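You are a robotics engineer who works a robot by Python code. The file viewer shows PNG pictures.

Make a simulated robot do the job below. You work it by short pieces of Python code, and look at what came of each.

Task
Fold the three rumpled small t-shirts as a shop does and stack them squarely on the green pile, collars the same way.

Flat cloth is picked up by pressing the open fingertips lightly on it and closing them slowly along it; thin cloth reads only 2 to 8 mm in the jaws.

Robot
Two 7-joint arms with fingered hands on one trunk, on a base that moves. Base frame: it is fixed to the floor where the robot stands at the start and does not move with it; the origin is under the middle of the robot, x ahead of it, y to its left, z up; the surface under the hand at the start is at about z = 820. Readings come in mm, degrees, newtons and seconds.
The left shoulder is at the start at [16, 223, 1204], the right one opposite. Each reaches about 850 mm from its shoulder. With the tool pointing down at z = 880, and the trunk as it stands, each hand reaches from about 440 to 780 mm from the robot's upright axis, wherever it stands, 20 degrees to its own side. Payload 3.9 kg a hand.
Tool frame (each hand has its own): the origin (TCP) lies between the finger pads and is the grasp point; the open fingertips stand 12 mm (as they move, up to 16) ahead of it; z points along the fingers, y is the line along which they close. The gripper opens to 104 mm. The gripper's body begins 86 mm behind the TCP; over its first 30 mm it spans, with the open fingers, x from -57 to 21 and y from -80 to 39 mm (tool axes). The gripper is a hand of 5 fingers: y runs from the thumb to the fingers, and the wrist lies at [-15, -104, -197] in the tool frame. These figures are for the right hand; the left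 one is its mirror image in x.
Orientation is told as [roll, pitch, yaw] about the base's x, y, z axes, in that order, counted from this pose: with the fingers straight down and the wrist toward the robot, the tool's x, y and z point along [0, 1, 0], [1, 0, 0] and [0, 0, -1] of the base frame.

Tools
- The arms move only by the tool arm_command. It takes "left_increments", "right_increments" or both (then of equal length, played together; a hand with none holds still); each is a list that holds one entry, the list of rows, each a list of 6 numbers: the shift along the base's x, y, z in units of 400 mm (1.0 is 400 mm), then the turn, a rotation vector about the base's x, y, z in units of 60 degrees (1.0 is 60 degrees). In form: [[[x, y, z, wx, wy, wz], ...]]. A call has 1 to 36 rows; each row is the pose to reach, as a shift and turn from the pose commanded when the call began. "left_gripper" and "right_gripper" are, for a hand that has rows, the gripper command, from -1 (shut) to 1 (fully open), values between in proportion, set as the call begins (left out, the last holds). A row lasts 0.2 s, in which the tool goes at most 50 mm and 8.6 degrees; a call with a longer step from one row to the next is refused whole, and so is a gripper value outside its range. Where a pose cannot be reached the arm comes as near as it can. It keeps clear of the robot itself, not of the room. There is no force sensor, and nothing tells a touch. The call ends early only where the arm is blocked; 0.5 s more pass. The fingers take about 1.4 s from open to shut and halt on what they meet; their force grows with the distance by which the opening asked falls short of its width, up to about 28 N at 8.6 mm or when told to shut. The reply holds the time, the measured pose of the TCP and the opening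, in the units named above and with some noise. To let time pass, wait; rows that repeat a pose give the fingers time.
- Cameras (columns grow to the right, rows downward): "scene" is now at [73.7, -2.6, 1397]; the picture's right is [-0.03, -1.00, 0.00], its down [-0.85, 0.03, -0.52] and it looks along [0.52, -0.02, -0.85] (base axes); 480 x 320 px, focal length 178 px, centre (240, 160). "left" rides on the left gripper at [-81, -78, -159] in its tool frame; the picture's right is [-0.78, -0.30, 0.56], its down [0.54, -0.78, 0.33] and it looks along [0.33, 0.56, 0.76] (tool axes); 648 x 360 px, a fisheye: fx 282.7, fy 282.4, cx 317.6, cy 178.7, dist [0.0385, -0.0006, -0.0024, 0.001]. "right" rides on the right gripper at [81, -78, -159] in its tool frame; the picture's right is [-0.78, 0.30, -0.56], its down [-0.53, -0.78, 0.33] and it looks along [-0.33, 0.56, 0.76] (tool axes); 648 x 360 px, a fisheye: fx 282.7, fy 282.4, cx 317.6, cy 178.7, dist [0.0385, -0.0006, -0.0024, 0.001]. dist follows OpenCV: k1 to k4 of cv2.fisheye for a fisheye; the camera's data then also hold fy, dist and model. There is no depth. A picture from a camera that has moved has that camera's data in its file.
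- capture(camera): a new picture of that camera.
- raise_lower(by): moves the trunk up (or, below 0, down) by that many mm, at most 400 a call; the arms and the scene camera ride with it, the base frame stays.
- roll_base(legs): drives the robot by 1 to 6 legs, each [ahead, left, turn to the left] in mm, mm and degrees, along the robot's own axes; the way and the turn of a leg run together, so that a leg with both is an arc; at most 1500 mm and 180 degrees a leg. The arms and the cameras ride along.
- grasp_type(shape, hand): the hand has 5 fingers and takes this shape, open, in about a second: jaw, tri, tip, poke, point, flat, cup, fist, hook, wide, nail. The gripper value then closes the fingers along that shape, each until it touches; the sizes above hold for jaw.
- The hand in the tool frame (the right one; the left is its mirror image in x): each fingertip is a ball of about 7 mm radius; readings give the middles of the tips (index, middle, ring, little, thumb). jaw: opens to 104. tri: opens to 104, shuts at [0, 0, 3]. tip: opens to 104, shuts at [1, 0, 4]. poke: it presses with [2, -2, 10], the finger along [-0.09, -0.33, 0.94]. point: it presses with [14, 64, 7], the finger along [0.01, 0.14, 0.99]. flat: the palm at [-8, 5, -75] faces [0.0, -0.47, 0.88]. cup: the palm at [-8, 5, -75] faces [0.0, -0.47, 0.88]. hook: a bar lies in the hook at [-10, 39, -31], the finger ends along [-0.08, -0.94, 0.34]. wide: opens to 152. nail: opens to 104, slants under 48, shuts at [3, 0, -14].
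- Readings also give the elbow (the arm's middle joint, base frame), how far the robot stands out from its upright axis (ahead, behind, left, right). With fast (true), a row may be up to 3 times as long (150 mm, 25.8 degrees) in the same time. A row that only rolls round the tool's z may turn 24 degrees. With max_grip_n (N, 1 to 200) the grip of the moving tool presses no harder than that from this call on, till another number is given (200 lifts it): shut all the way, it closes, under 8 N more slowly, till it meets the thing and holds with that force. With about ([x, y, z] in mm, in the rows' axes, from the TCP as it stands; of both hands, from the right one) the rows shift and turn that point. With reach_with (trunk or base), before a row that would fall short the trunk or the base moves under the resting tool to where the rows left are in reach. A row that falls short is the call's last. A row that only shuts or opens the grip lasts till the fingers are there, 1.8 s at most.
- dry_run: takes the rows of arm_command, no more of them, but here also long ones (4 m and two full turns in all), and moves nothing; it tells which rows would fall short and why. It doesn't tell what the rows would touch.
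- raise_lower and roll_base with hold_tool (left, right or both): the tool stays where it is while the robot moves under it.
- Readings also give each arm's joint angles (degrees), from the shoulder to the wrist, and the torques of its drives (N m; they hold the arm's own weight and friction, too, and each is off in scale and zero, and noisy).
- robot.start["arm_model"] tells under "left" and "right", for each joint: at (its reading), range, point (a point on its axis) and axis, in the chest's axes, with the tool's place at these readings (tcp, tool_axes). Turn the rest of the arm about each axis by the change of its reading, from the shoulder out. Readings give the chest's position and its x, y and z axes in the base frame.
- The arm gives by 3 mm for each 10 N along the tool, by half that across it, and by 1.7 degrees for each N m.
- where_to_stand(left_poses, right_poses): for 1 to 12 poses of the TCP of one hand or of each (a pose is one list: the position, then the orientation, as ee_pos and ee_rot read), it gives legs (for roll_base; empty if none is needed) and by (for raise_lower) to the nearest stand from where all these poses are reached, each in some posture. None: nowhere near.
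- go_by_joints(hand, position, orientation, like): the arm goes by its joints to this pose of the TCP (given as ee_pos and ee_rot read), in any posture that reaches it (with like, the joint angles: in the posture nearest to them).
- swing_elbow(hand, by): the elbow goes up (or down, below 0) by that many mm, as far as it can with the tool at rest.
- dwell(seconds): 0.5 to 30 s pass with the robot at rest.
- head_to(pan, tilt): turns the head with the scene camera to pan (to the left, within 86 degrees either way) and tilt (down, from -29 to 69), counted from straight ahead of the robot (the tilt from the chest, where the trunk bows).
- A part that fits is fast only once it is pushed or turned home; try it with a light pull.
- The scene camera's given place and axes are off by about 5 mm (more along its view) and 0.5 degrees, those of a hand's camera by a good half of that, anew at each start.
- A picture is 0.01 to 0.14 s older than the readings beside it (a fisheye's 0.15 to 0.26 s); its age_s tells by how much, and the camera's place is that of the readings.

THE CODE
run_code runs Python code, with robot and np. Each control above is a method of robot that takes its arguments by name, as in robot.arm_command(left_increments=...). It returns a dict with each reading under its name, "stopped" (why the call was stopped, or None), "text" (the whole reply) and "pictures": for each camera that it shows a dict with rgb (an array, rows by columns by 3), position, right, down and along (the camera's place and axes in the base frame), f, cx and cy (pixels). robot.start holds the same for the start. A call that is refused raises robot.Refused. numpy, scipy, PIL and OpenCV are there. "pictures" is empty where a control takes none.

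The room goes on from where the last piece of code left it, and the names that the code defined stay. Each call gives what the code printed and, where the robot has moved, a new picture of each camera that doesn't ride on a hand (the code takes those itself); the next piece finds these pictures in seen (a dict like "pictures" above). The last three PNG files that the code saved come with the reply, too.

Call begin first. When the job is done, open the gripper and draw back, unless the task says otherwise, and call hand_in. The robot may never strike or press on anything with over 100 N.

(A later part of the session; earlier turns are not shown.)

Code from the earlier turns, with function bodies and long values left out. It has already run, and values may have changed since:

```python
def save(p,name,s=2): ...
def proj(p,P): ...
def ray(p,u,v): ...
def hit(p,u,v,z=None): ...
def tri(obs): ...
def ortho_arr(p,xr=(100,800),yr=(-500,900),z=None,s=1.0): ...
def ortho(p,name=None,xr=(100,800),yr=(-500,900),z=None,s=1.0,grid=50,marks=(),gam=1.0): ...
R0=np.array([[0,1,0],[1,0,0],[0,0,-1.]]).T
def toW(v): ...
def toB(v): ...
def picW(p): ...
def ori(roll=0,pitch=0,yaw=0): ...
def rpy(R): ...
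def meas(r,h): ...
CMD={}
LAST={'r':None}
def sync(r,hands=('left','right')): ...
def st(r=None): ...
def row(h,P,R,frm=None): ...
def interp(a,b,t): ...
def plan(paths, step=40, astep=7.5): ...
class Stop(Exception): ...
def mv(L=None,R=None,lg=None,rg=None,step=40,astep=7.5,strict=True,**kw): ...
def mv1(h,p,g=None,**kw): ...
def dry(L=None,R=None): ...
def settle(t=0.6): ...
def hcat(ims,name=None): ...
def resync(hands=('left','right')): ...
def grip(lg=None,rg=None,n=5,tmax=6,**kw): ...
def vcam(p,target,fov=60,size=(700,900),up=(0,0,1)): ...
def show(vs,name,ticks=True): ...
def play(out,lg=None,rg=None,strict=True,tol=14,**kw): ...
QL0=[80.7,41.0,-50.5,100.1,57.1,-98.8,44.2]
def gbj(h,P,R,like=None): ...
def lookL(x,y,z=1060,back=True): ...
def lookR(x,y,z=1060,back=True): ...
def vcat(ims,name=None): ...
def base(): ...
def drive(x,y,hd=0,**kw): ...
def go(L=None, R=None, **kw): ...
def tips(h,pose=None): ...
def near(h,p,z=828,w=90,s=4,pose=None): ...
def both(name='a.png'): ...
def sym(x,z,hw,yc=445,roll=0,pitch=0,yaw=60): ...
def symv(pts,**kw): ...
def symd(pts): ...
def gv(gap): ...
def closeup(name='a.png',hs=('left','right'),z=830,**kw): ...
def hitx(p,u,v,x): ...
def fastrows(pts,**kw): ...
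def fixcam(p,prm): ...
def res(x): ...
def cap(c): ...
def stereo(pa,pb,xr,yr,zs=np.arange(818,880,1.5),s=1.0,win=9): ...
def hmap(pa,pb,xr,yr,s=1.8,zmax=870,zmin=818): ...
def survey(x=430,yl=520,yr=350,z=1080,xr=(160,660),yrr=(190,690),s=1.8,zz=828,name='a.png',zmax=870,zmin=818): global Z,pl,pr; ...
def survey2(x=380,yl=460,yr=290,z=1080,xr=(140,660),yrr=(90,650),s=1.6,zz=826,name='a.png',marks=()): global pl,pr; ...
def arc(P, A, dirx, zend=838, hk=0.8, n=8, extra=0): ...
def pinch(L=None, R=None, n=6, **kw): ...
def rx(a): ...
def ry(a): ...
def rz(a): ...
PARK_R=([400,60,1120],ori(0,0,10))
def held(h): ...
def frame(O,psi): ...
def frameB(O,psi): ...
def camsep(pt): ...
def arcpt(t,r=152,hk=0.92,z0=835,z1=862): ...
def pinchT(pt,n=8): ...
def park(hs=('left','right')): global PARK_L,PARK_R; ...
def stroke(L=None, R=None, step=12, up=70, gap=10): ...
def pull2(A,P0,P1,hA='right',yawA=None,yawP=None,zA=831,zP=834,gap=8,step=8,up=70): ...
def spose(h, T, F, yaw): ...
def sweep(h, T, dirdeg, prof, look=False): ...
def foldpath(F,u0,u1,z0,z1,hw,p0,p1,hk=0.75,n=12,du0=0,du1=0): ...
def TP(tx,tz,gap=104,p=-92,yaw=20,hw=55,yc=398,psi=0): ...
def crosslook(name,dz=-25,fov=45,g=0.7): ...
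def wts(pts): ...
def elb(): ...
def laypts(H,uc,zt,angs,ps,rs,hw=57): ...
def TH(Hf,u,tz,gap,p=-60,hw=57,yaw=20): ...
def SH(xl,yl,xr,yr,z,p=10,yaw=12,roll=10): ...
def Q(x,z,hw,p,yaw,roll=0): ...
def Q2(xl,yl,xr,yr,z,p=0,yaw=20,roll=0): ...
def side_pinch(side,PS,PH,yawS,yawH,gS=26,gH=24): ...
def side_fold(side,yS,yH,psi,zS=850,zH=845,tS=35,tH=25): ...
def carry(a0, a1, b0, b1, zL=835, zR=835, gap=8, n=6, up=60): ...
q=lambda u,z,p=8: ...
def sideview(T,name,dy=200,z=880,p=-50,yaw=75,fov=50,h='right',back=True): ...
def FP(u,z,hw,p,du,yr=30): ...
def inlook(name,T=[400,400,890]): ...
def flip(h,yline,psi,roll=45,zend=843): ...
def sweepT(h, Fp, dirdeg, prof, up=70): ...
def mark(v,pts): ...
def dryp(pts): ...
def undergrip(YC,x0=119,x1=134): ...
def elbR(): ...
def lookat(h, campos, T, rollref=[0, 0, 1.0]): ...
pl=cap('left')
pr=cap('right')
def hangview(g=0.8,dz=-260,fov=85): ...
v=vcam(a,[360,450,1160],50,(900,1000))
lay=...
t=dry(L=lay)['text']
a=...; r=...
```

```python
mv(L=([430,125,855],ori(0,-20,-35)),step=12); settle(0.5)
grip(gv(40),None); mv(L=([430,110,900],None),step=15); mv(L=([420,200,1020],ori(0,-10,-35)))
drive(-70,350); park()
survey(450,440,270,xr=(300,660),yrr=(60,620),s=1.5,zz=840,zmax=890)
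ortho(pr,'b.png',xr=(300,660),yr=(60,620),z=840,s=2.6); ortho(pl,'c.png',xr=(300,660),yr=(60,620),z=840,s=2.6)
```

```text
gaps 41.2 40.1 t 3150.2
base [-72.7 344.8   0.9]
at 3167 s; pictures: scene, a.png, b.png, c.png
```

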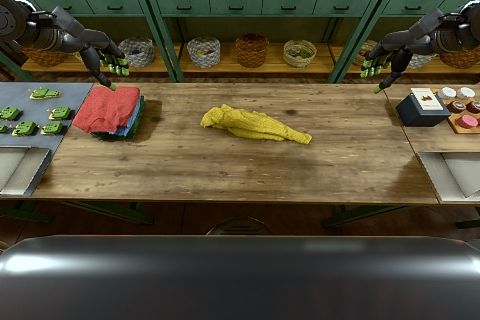

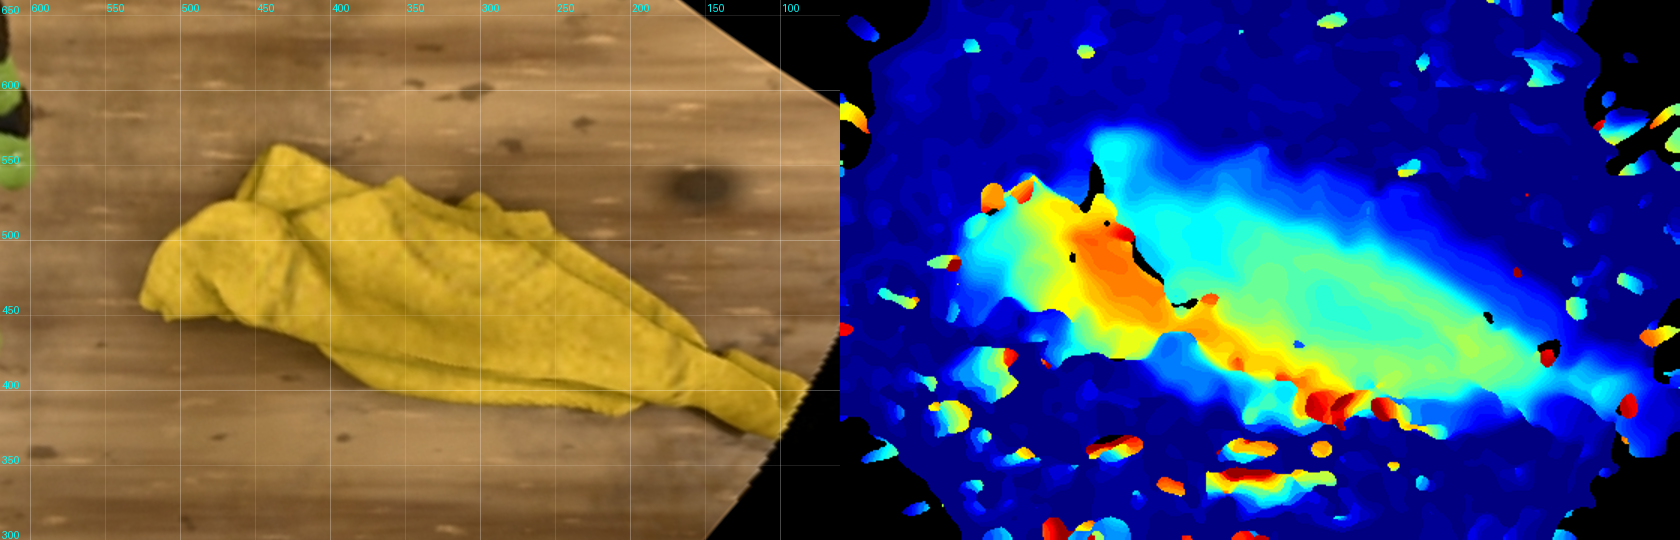

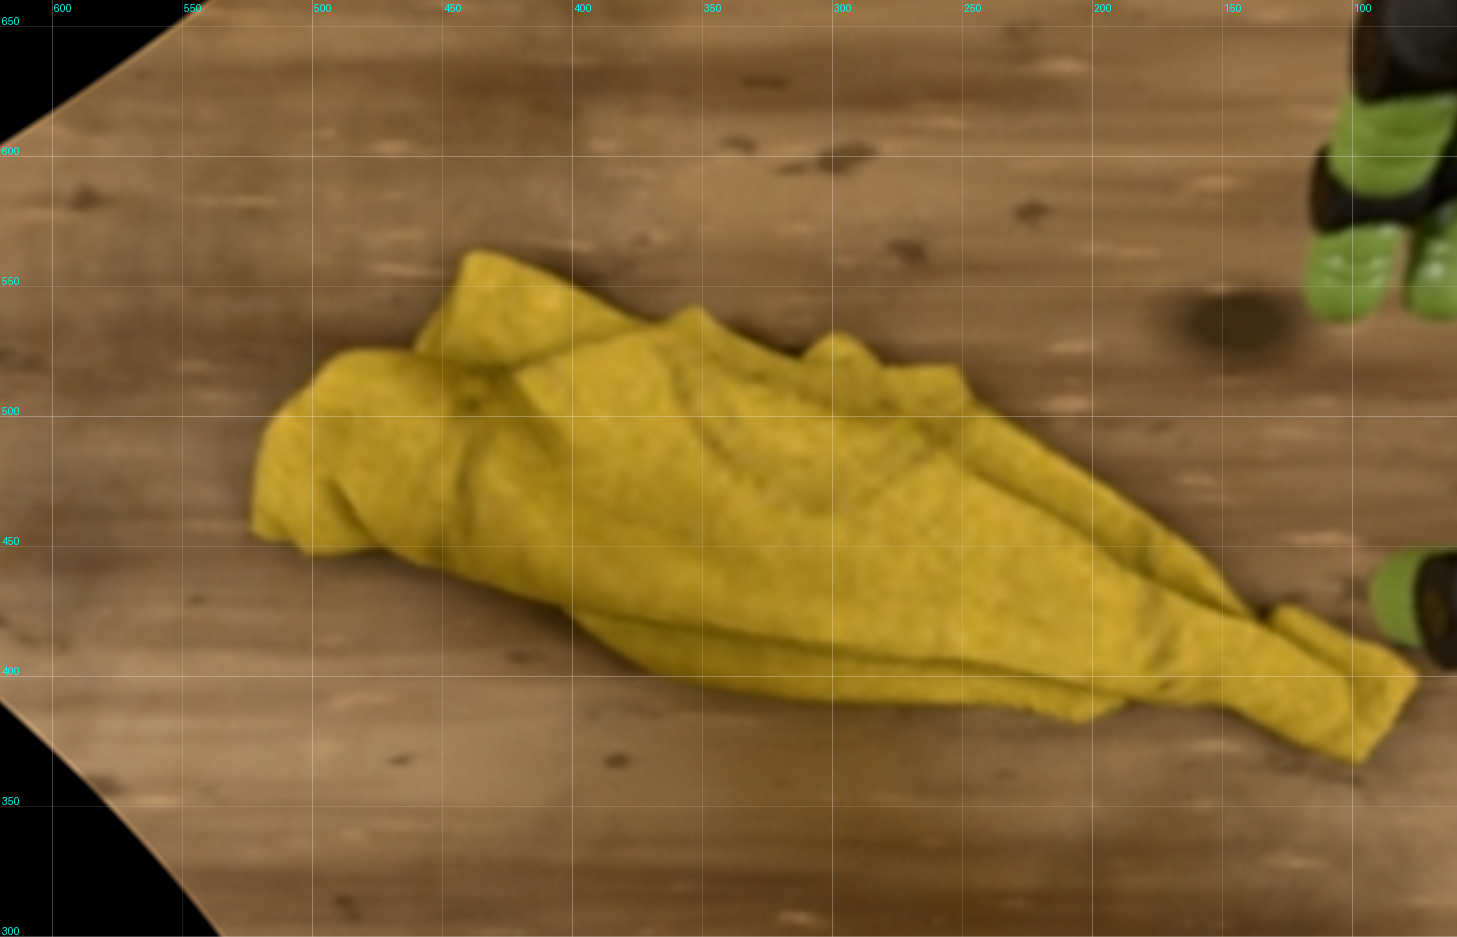

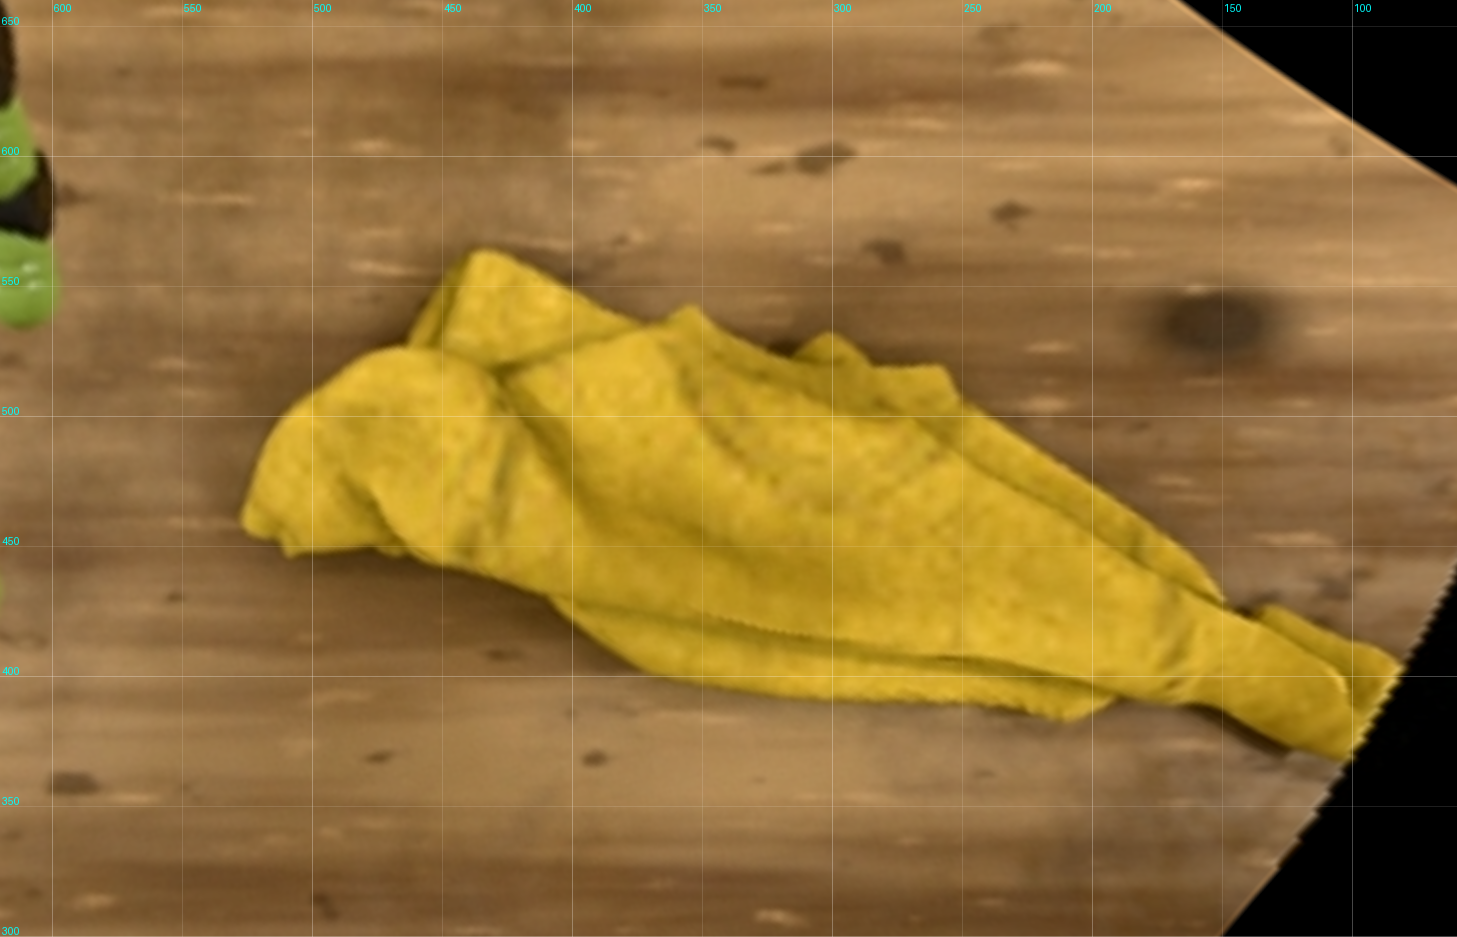

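```python
ims=[];VS=[]
for pose in [([520,560,960],rz(-80)@ry(-35)@R0),([600,470,960],rz(-45)@ry(5)@R0)]:
    r=mv(L=[(np.array(pose[0])+[0,0,80],pose[1]),pose],strict=False); settle(0.6); a=cap('left'); print(a['position'].round())
    v=vcam(a,[495,450,850],45,(840,640)); VS.append(v)
park(('left',))
show(VS,'a.png')
r=mv(R=([520,170,960],rz(35)@ry(0)@R0),strict=False); settle(0.6); a=cap('right'); print(a['position'].round()); PR2=a
ortho(a,'b.png',xr=(350,560),yr=(70,330),z=840,s=4,grid=25); park(('right',))
```

```text
[ 413.  710. 1047.]
[ 493.  460. 1133.]
NOTE ['right hand out of reach, approached as far as the arm can: row 7 (row 7: joint 1, 2 at its end (1 is at the shoulder); short by 21.0 mm and 2.0 degrees)']
STOPPED:  right off by 20 mm 2 deg
[ 396.  185. 1136.]
at 3182 s; pictures: scene, a.png, b.png
```

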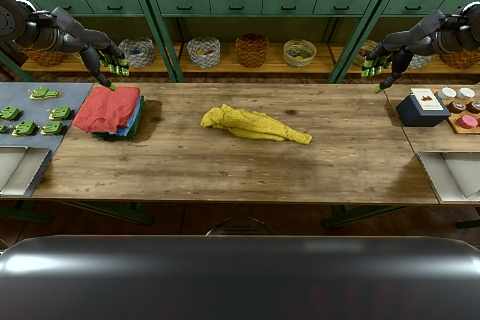

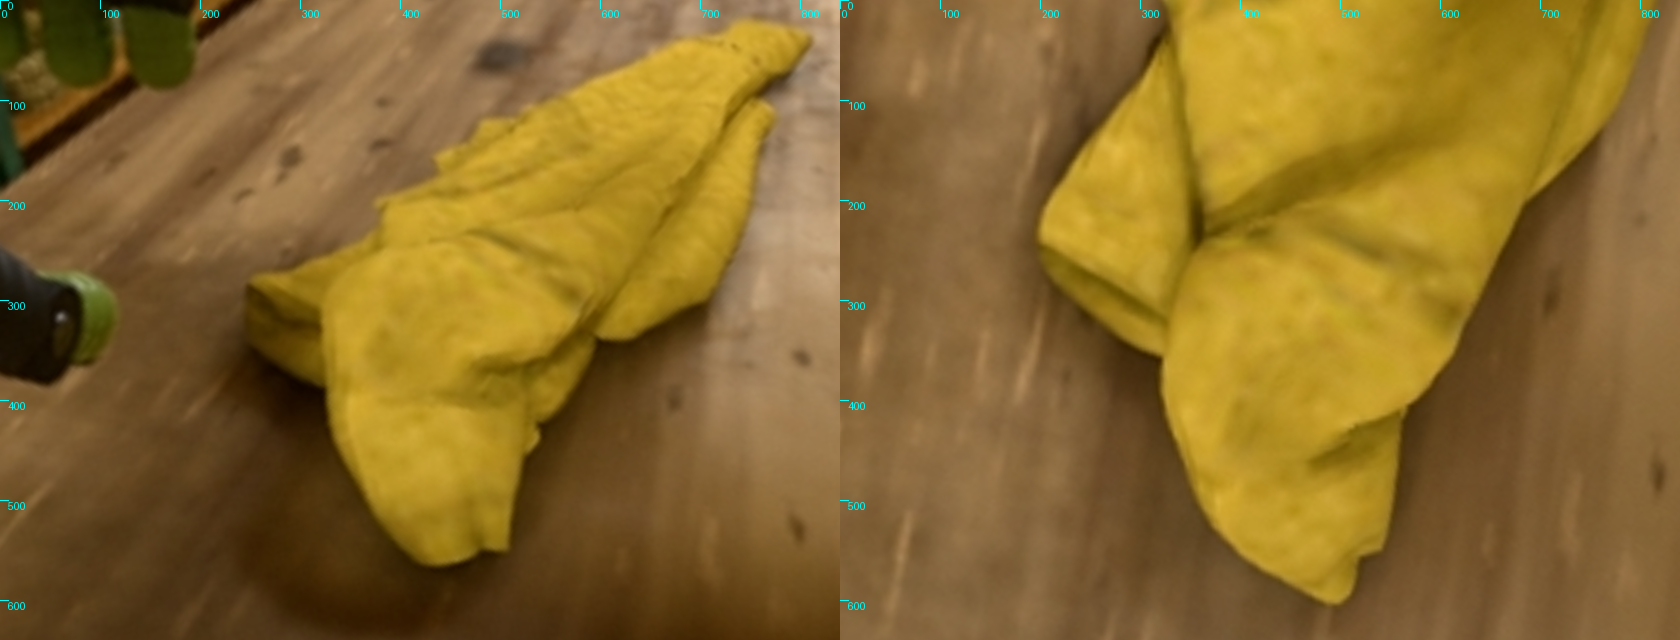

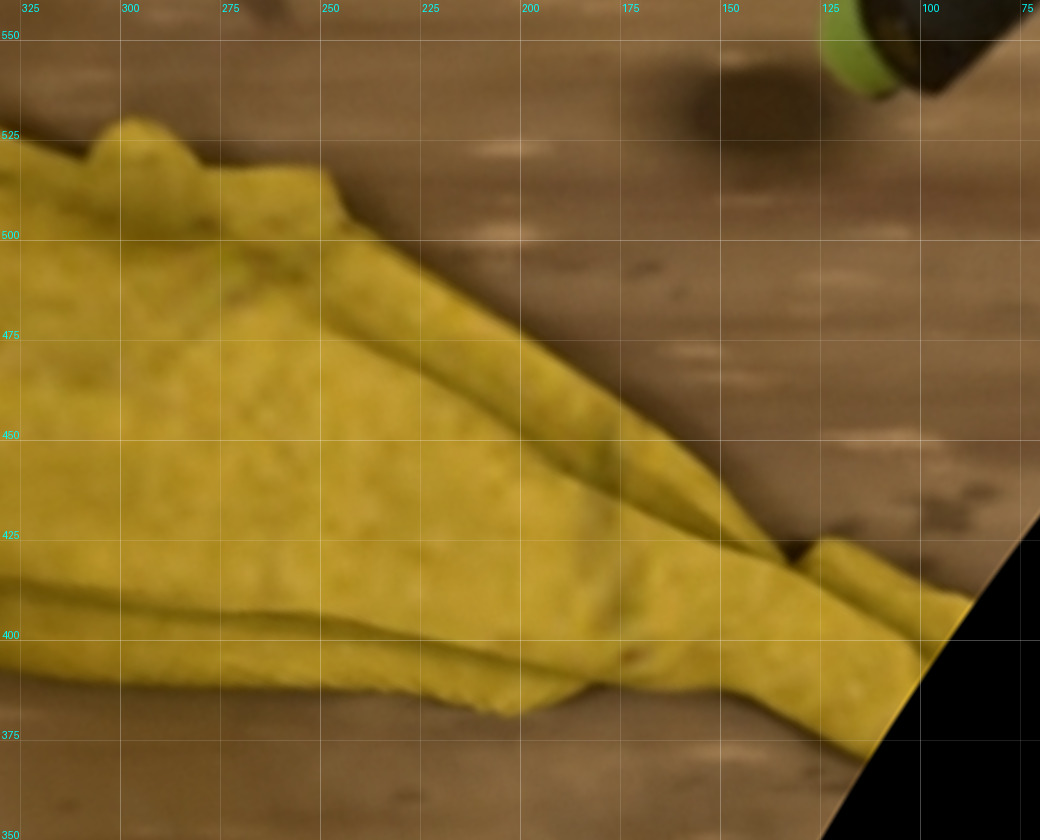

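```python
st()
gbj('right',*PARK_R,like=QL0); st()
tl=([508,452,860],ori(0,0,-10)); tr=([443,172,831],ori(0,0,-22))
up=lambda t,dz:(np.array(t[0],float)+[0,0,dz],t[1])
print(dry(L=[up(tl,80),tl],R=[up(tr,100),tr])['text'][:200],camsep((tl,tr)))
```

```text
left [ 375.6  666.4 1120.2] [  0.1  -0.2 -10. ] gap 41.2 err [-1.5  1.5  0.2] q [99.7, 74.6, -85.7, 116.5, 78.2, -69.3, 33.9] elb [  36.  883. 1259.]
right [ 378.5   25.5 1116.6] [-0.  -0.5  9.9] gap 40.1 err [ 1.3  0.6 -3.4] q [-17.5, 122.5, 13.6, 116.9, 93.1, -37.5, 36.3] elb [  20. -148. 1403.]
base [-73. 345.] 0.9 chest [ -99.  348. 1240.] t 3181.8 stopped None
left [ 375.8  666.2 1120.2] [  0.1  -0.2 -10. ] gap 41.2 err [-1.3  1.3  0.2] q [100.7, 74.6, -86.7, 116.5, 78.4, -69.2, 33.9] elb [  38.  882. 1258.]
right [ 377.8   25.6 1118.3] [ 0.3  0.1 10.1] gap 40.1 err [0. 0. 0.] q [51.2, 65.8, -26.1, 116.5, 69.3, -88.3, 27.3] elb [  73. -169. 1160.]
base [-73. 345.] 0.9 chest [ -96.  348. 1239.] t 3184.6 stopped None
every row is in reach
left fingertips at the last pose, as now bent (base frame): [[498.0, 481.0, 856.0], [499.0, 498.0, 856.0], [502.0, 514.0, 860.0], [505.0, 528.0, 872.0], [443.0, 492.0, 857.0]]
ri 114
at 3185 s; pictures: scene
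```

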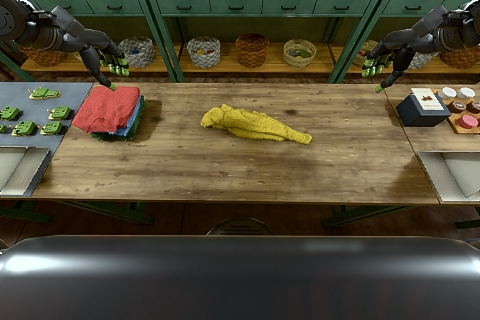

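```python
mv(L=up(tl,100),R=up(tr,120),lg=gv(36),rg=gv(22))
go(L=up(tl,45),R=up(tr,60)); settle(0.5)
closeup('b.png',z=848,w=100,s=4)
mv(L=tl,R=tr,step=10); settle(0.5)
closeup('a.png',z=845,w=100,s=4); st()
```

```text
left [507.3 449.4 860.5] [ 0.1  0.2 -9.9] gap 37.4 err [-0.7 -2.6  0.5] q [73.6, 27.1, -97.4, 80.1, 43.6, -50.2, 61.9] elb [ 226.  708. 1150.]
right [443.3 172.4 837.1] [ -0.    0.1 -22. ] gap 22.7 err [0.3 0.4 6.1] q [39.0, 30.9, -55.9, 95.9, 13.0, -83.6, 72.7] elb [ 136.  -25. 1023.]
base [-73. 345.] 0.9 chest [ -96.  348. 1240.] t 3194.0 stopped None
at 3194 s; pictures: scene, b.png, a.png
```

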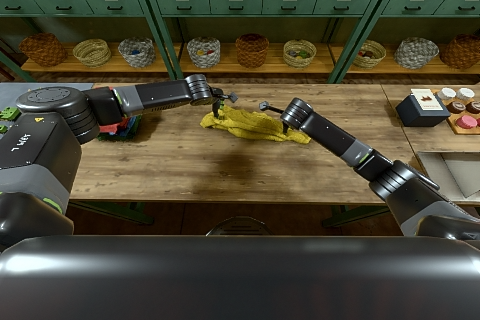

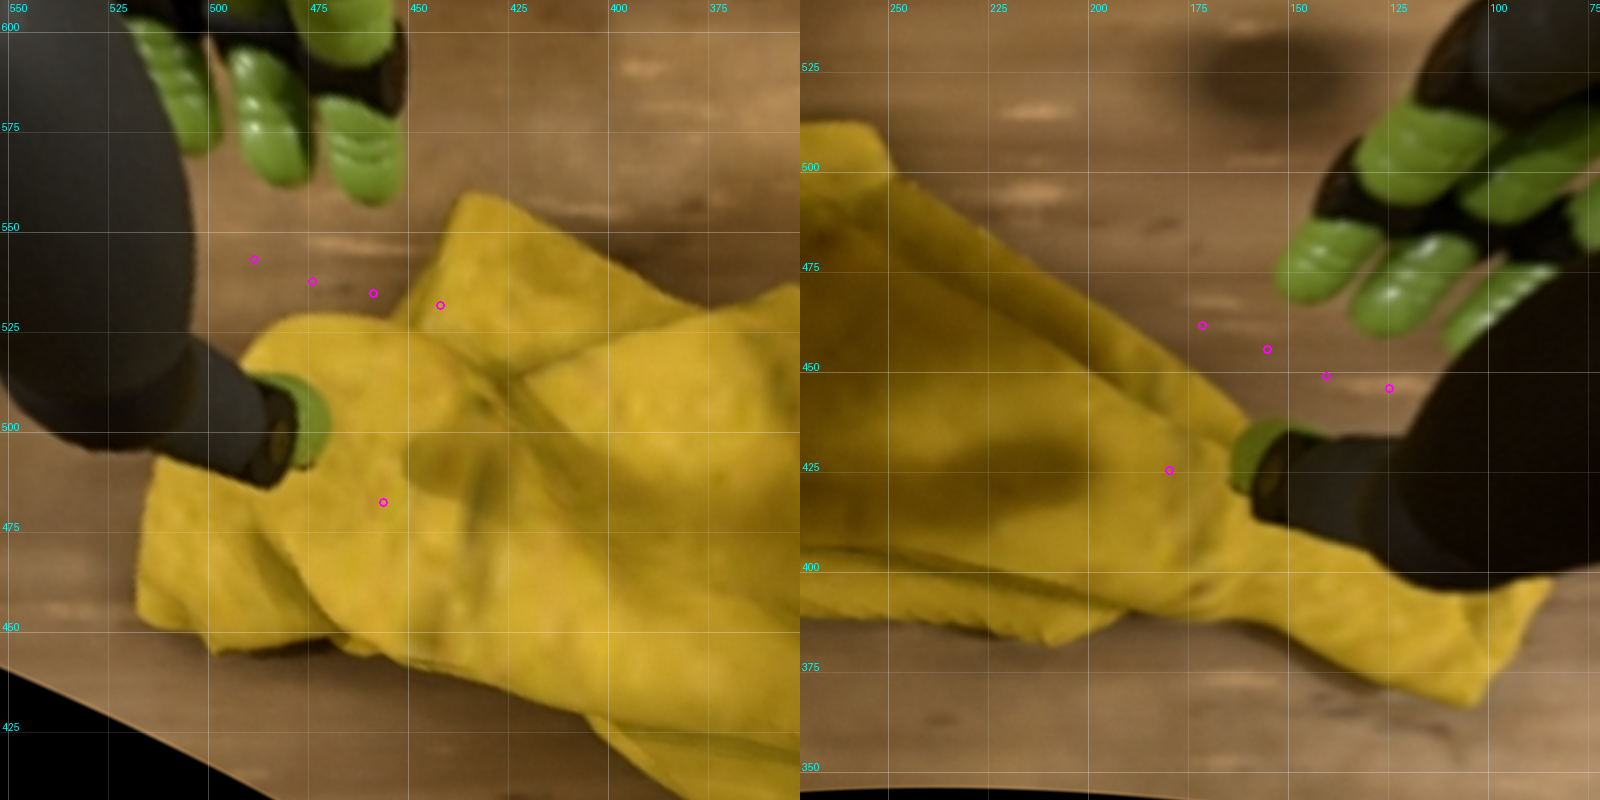

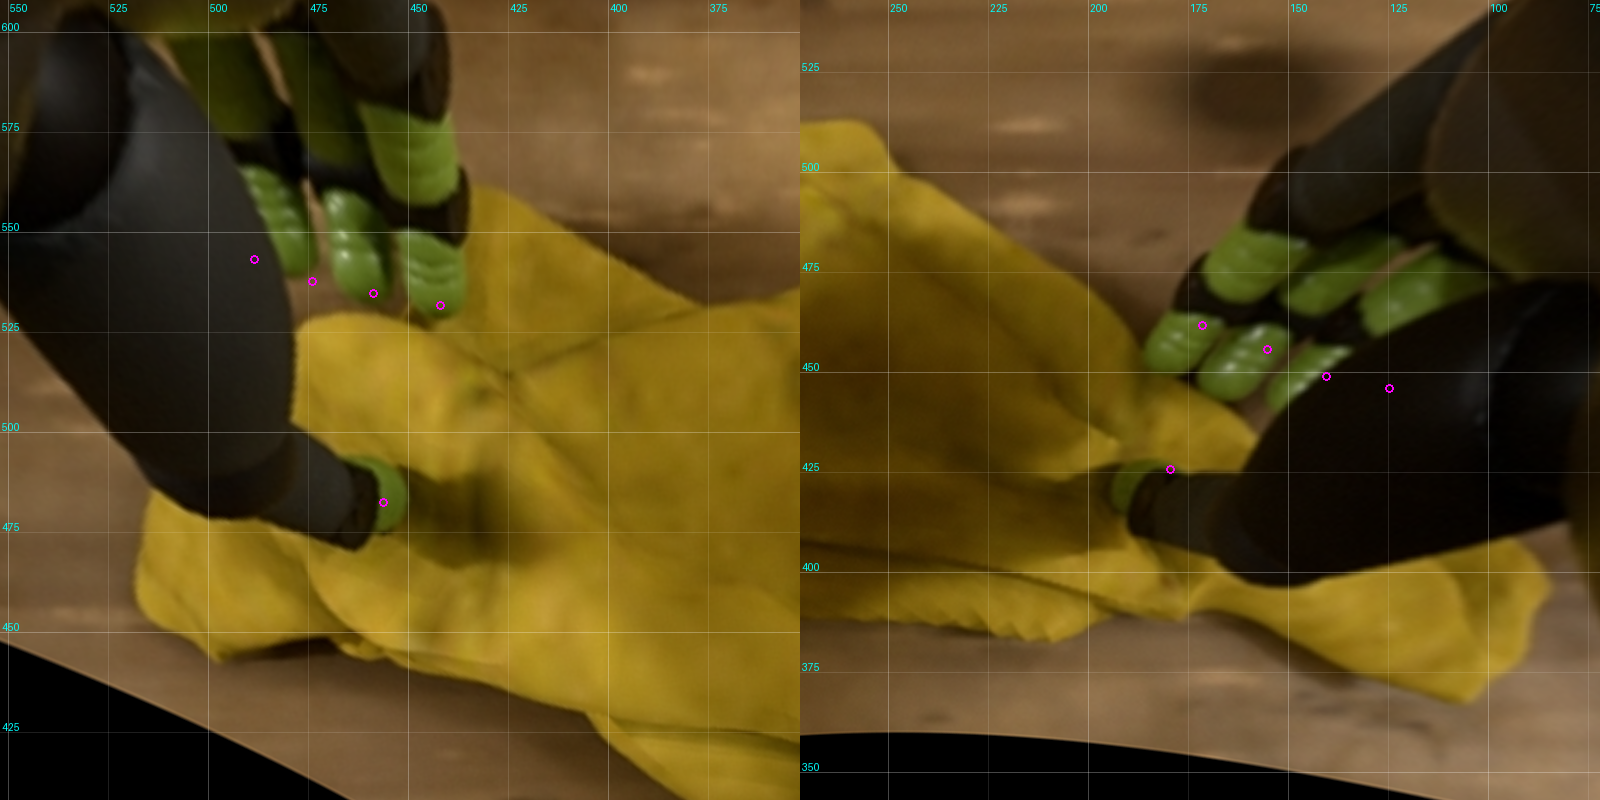

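```python
Rr=rz(-22)@ry(10)@R0
mv(R=([445,172,862],None),step=12); go(R=([452,171,862],Rr)); mv(R=([452,171,833.5],Rr),step=10); settle(0.5)
print(np.round(tips('right',meas(LAST['r'],'right'))))
pinchT((([504,452,858],CMD['left'][1]),([444,174,832],rz(-22)@ry(4)@R0)),n=5); print(held('left'),held('right'))
mv(L=([506,454,905],None),R=([447,175,885],rz(-18)@R0),step=10); settle(0.5); print(held('left'),held('right'))
closeup('a.png',z=870,w=130,s=3.2); crosslook('b.png',dz=-30,fov=35)
```

```text
[[471. 172. 828.]
 [464. 156. 827.]
 [458. 141. 831.]
 [457. 125. 843.]
 [434. 180. 835.]]
gaps 0.1 0.1 t 3201.5
11.7 10.4
11.3 11.6
at 3205 s; pictures: scene, a.png, b.png
```

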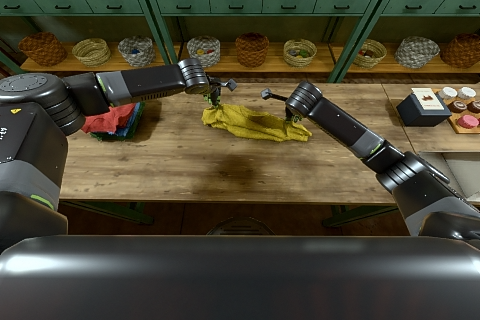

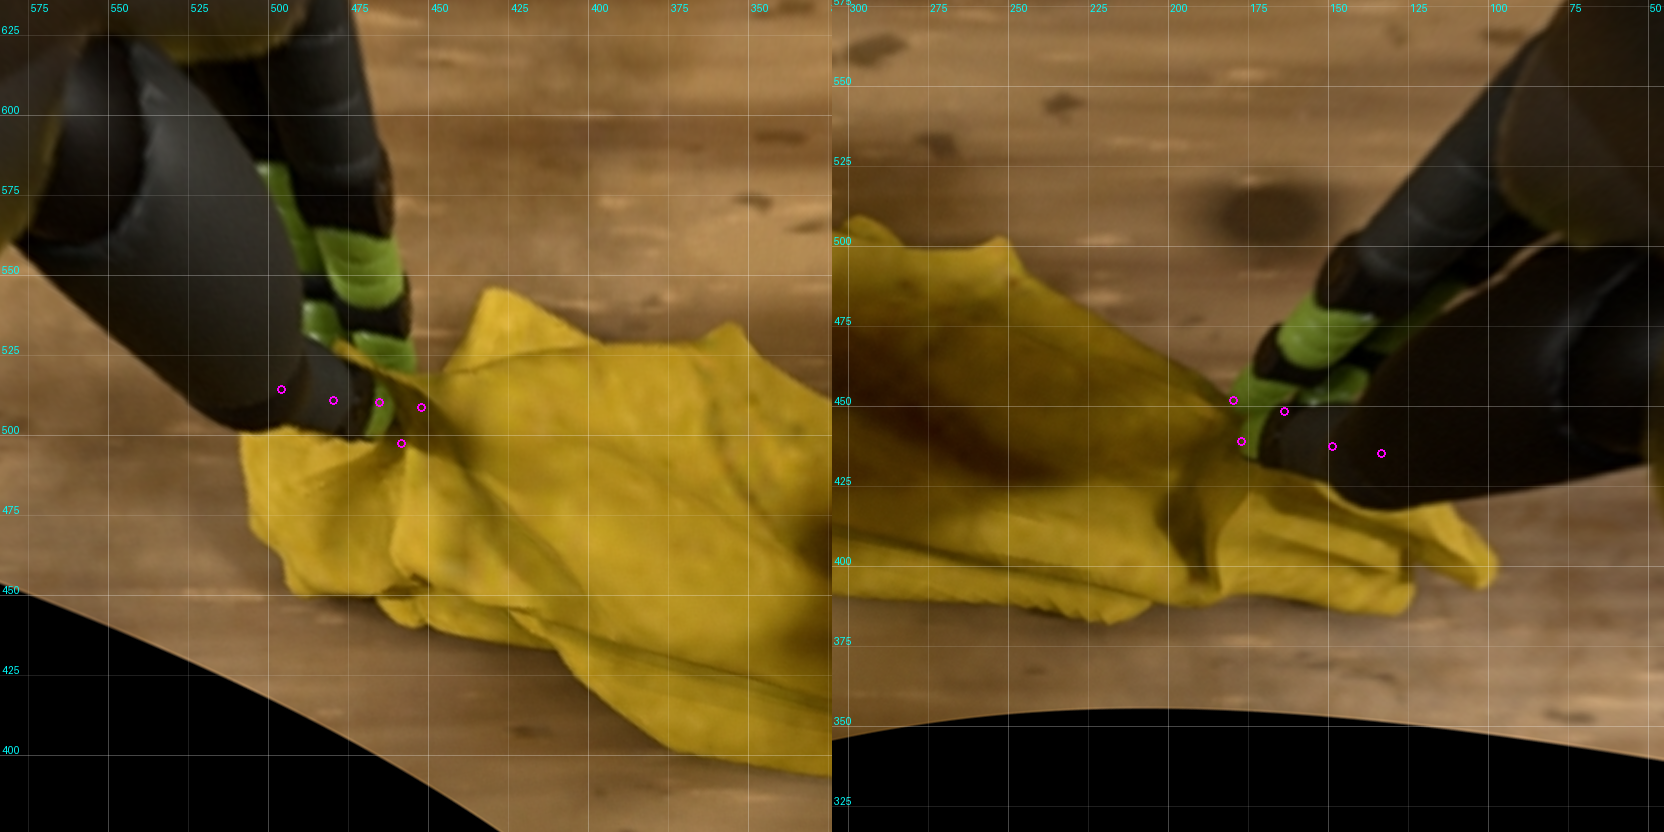

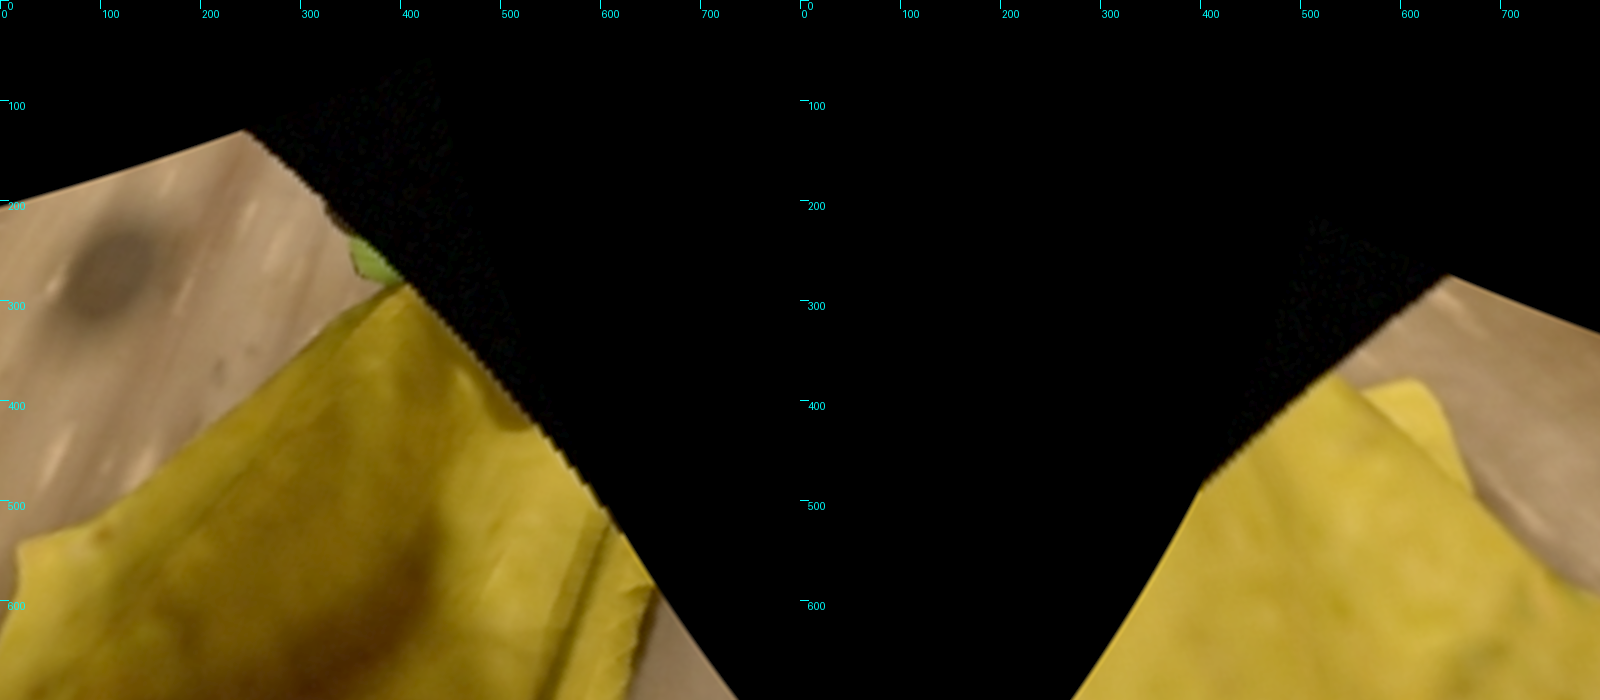

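```python
def Qy(x,z,hw,p,yaw,yc,roll=0): return sym(x,z,hw,yc=yc,roll=roll,pitch=p,yaw=yaw)
pts=[Q2(495,465,455,187,980,p=-5,yaw=5),Qy(470,1100,141,-15,15,340),Qy(450,1200,141,-25,20,345),Qy(440,1300,141,-30,20,345)]
print(dryp(pts)); symv(pts,step=18); settle(1.0); print(held('left'),held('right'))
r=robot.head_to(pan=0,tilt=35); sync(r)
drive(-225,400); settle(1.0); st()
p=cap('scene'); c=(CMD['left'][0]+CMD['right'][0])/2
v=vcam(p,c+[0,0,-200],70,(900,900)); show([v],'a.png')
```

```text
('every row is in reach\nleft ', 12)
12.5 10.5
base [-2.202e+02  4.056e+02 -2.000e-01]
left [ 285.8  532.1 1299.6] [ -0.3 -29.8 -20.7] gap 0.1 err [-0.2  0.9  1.4] q [108.1, 51.9, -76.7, 116.0, 62.4, -63.4, 52.7] elb [  -7.  872. 1312.]
right [ 286.2  254.1 1299.3] [ -0.1 -30.   19. ] gap 0.1 err [-1.7  1.8  0.2] q [77.6, 40.2, -36.0, 116.2, 52.0, -85.8, 36.6] elb [  41.  -24. 1203.]
base [-220.  406.] -0.2 chest [-250.  404. 1241.] t 3216.7 stopped None
at 3217 s; pictures: scene, a.png
```

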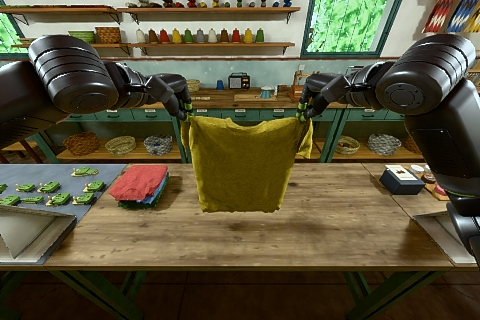

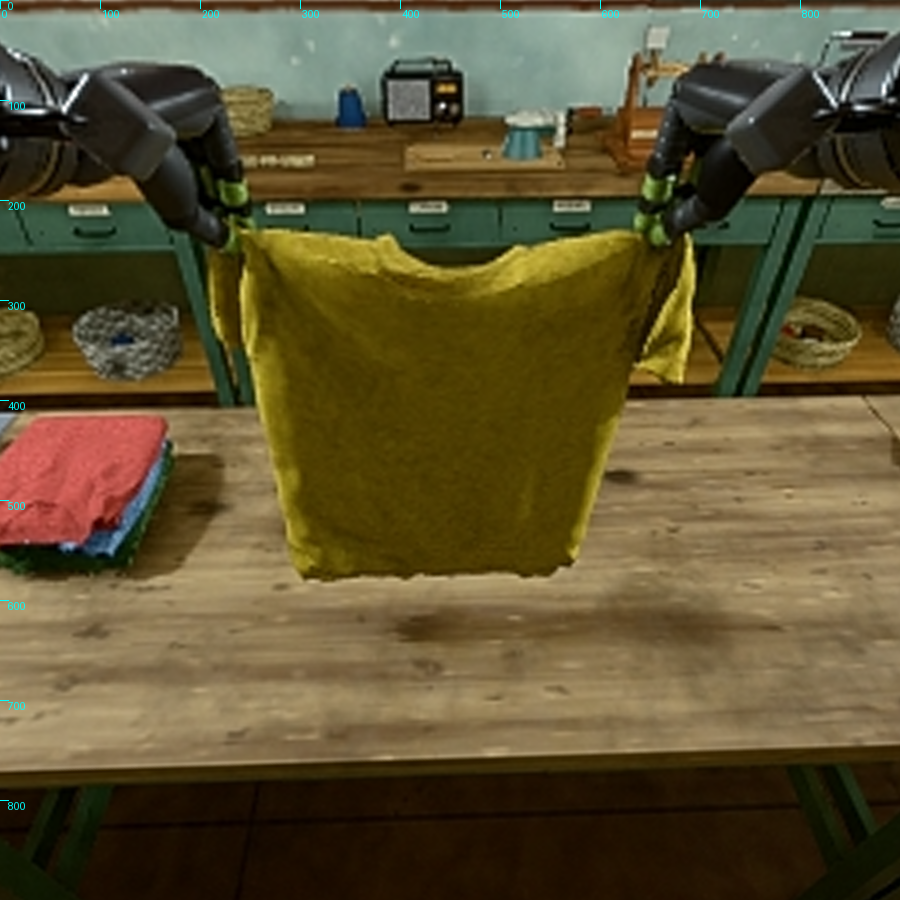

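```python
hw=139
pts=[Q(230,1290,hw,-30,20),Q(110,1250,hw,10,30),Q(105,1090,hw,10,30),Q(200,1000,hw,10,25),Q(350,930,hw,5,20)]
print(dryp(pts[:3]))
r=robot.head_to(pan=0,tilt=62); sync(r)
symv(pts[:2],step=18); settle(1.2); symv(pts[2:3],step=18); settle(0.8); print(held('left'),held('right'))
p=cap('scene'); save(p,'b.png')
symv(pts[3:],step=14); settle(0.5); print(held('left'),held('right')); st()
p=cap('scene'); ortho(p,'a.png',xr=(60,500),yr=(120,680),z=828,s=1.6)
```

```text
('every row is in reach\nleft ', 12)
10.9 9.3
10.9 9.3
left [351.9 537.8 930.5] [  0.2   4.8 -20. ] gap 0.1 err [ 1.9 -1.2  0.5] q [82.2, 34.9, -95.5, 84.1, 64.2, -52.3, 38.7] elb [  68.  794. 1197.]
right [350.1 260.6 929.5] [-0.1  4.9 19.9] gap 0.1 err [ 0.1 -0.4 -0.5] q [70.8, 35.2, -77.8, 84.4, 57.8, -61.0, 31.9] elb [  51.    5. 1150.]
base [-220.  406.] -0.2 chest [-247.  404. 1237.] t 3234.6 stopped None
at 3235 s; pictures: scene, b.png, a.png
```

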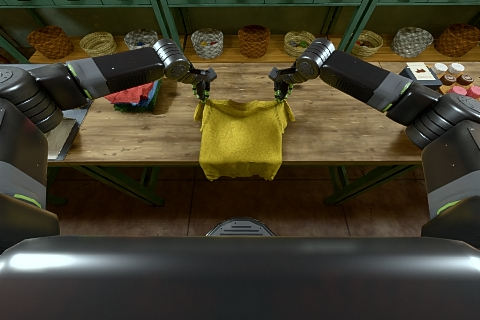

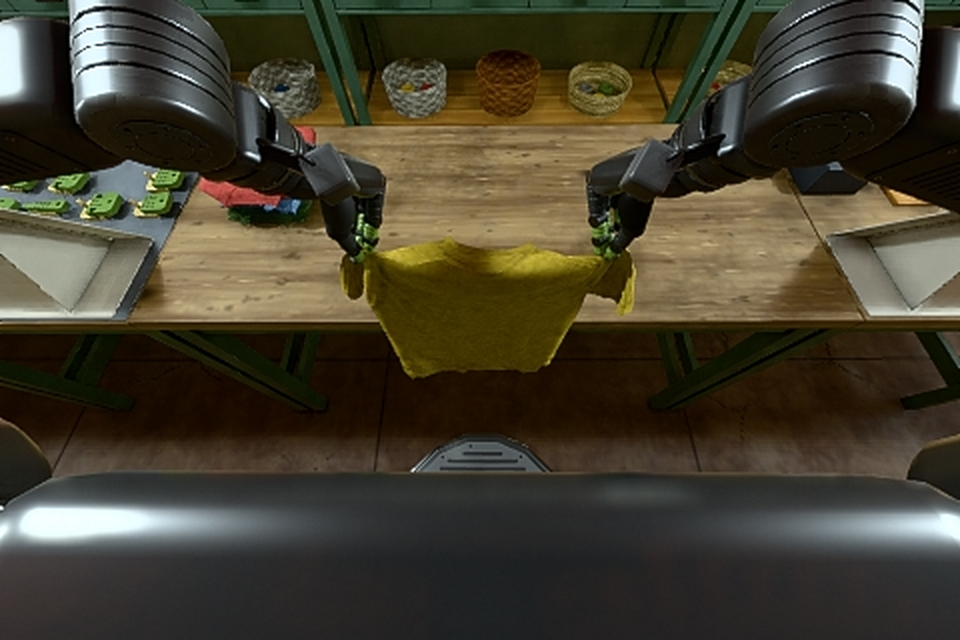

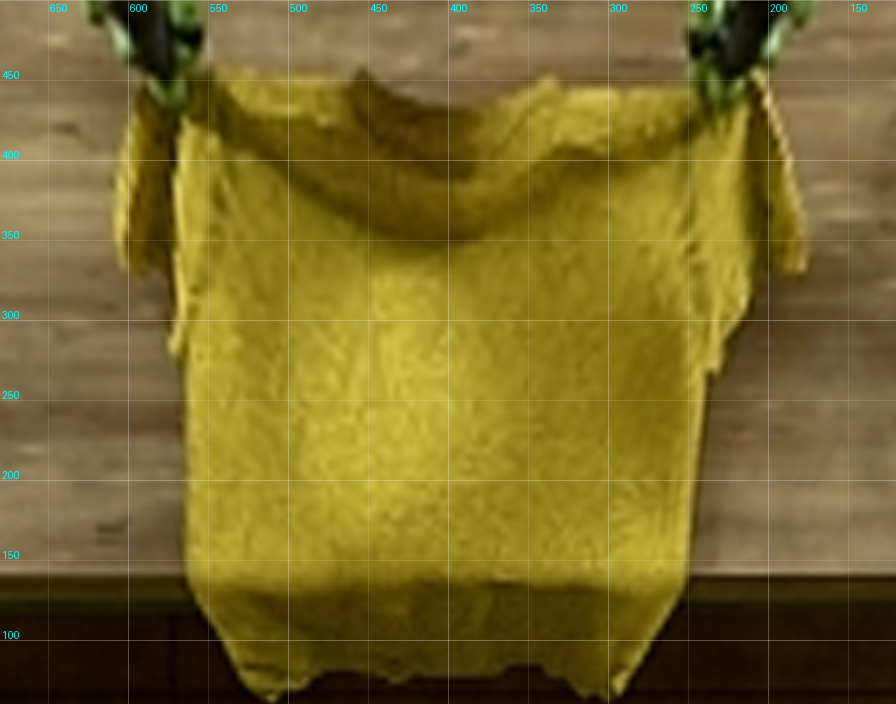

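```python
drive(-55,403); print(CMD['left'][0].round(),CMD['right'][0].round())
symv([Q(578,930,hw,5,20)],step=12); settle(0.6); print(held('left'),held('right'))
p=cap('scene'); closeup('b.png',z=850,w=150,s=2.8)
ortho(p,'a.png',xr=(140,700),yr=(120,680),z=828,s=1.6)
```

```text
base [-5.120e+01  4.067e+02 -3.000e-01]
[522. 536. 929.] [520. 259. 930.]
10.9 9.3
at 3241 s; pictures: scene, b.png, a.png
```

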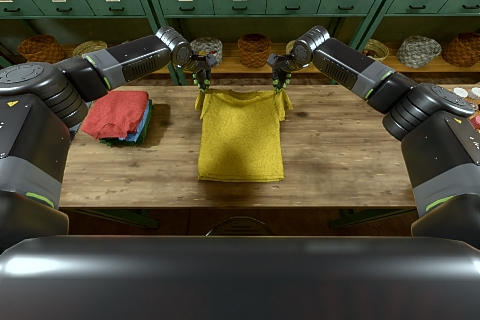

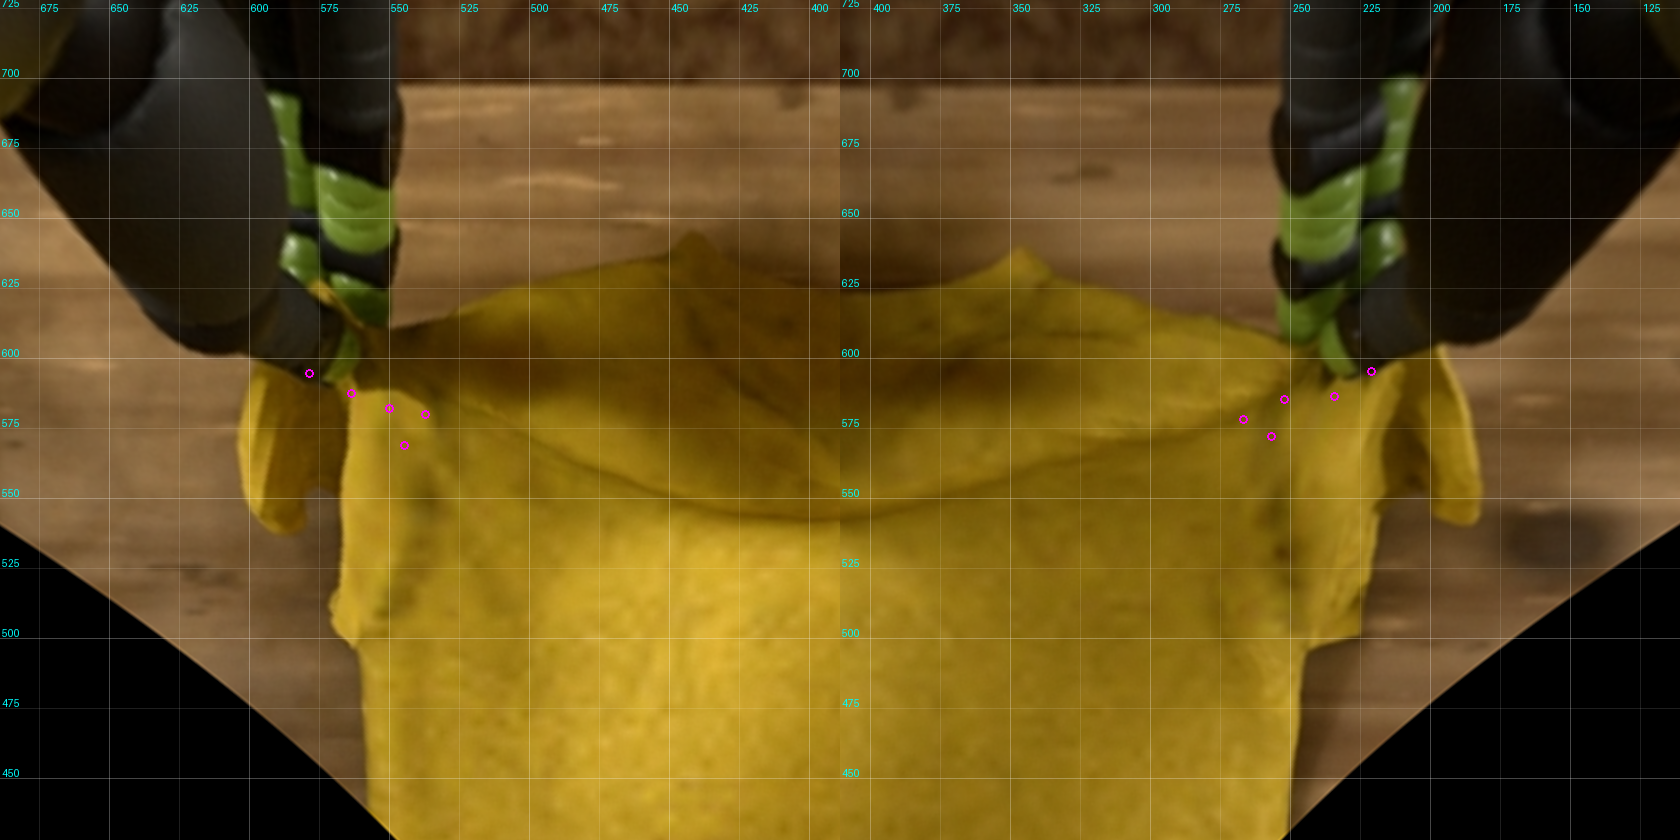

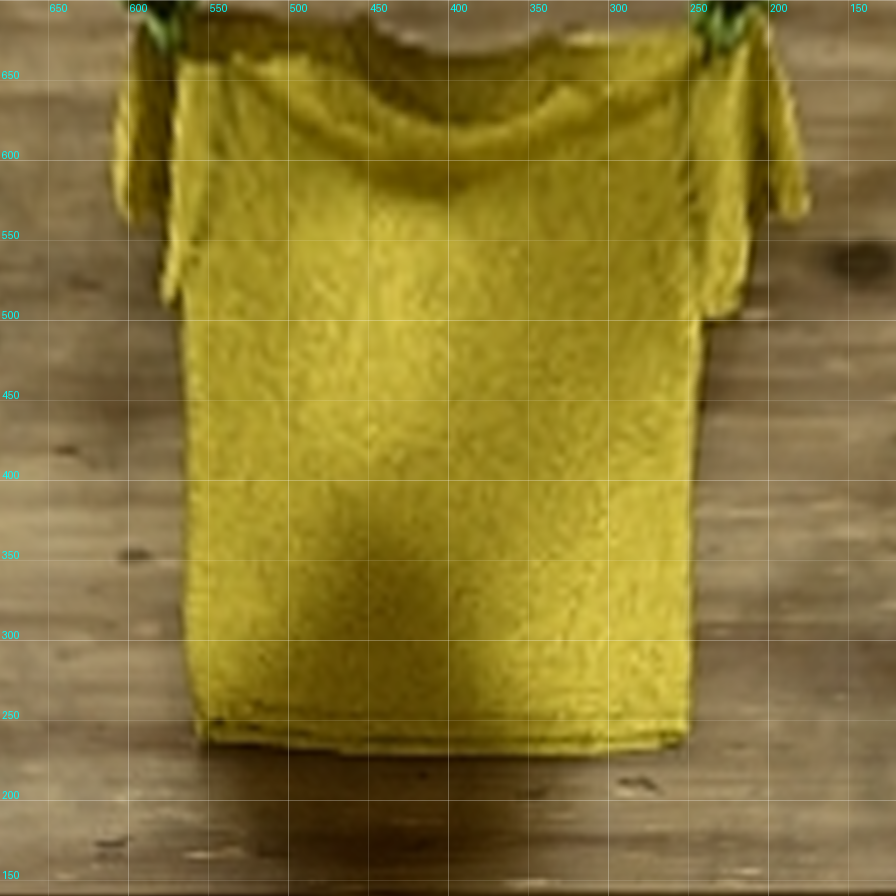

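```python
symv([Q(590,905,137,4,20),Q(596,880,128,2,20),Q(592,860,114,0,20),Q(588,844,102,0,20)],step=9); settle(0.6); print(held('left'),held('right'))
closeup('b.png',z=832,w=150,s=2.8)
symv([Q(600,843,118,0,20),Q(614,841,136,0,20)],step=7); settle(0.6); print(held('left'),held('right'))
p=cap('scene'); closeup('c.png',z=830,w=150,s=2.8)
ortho(p,'a.png',xr=(140,700),yr=(120,680),z=828,s=1.6)
```

```text
10.9 10.1
10.9 10.1
at 3252 s; pictures: scene, b.png, c.png, a.png
```

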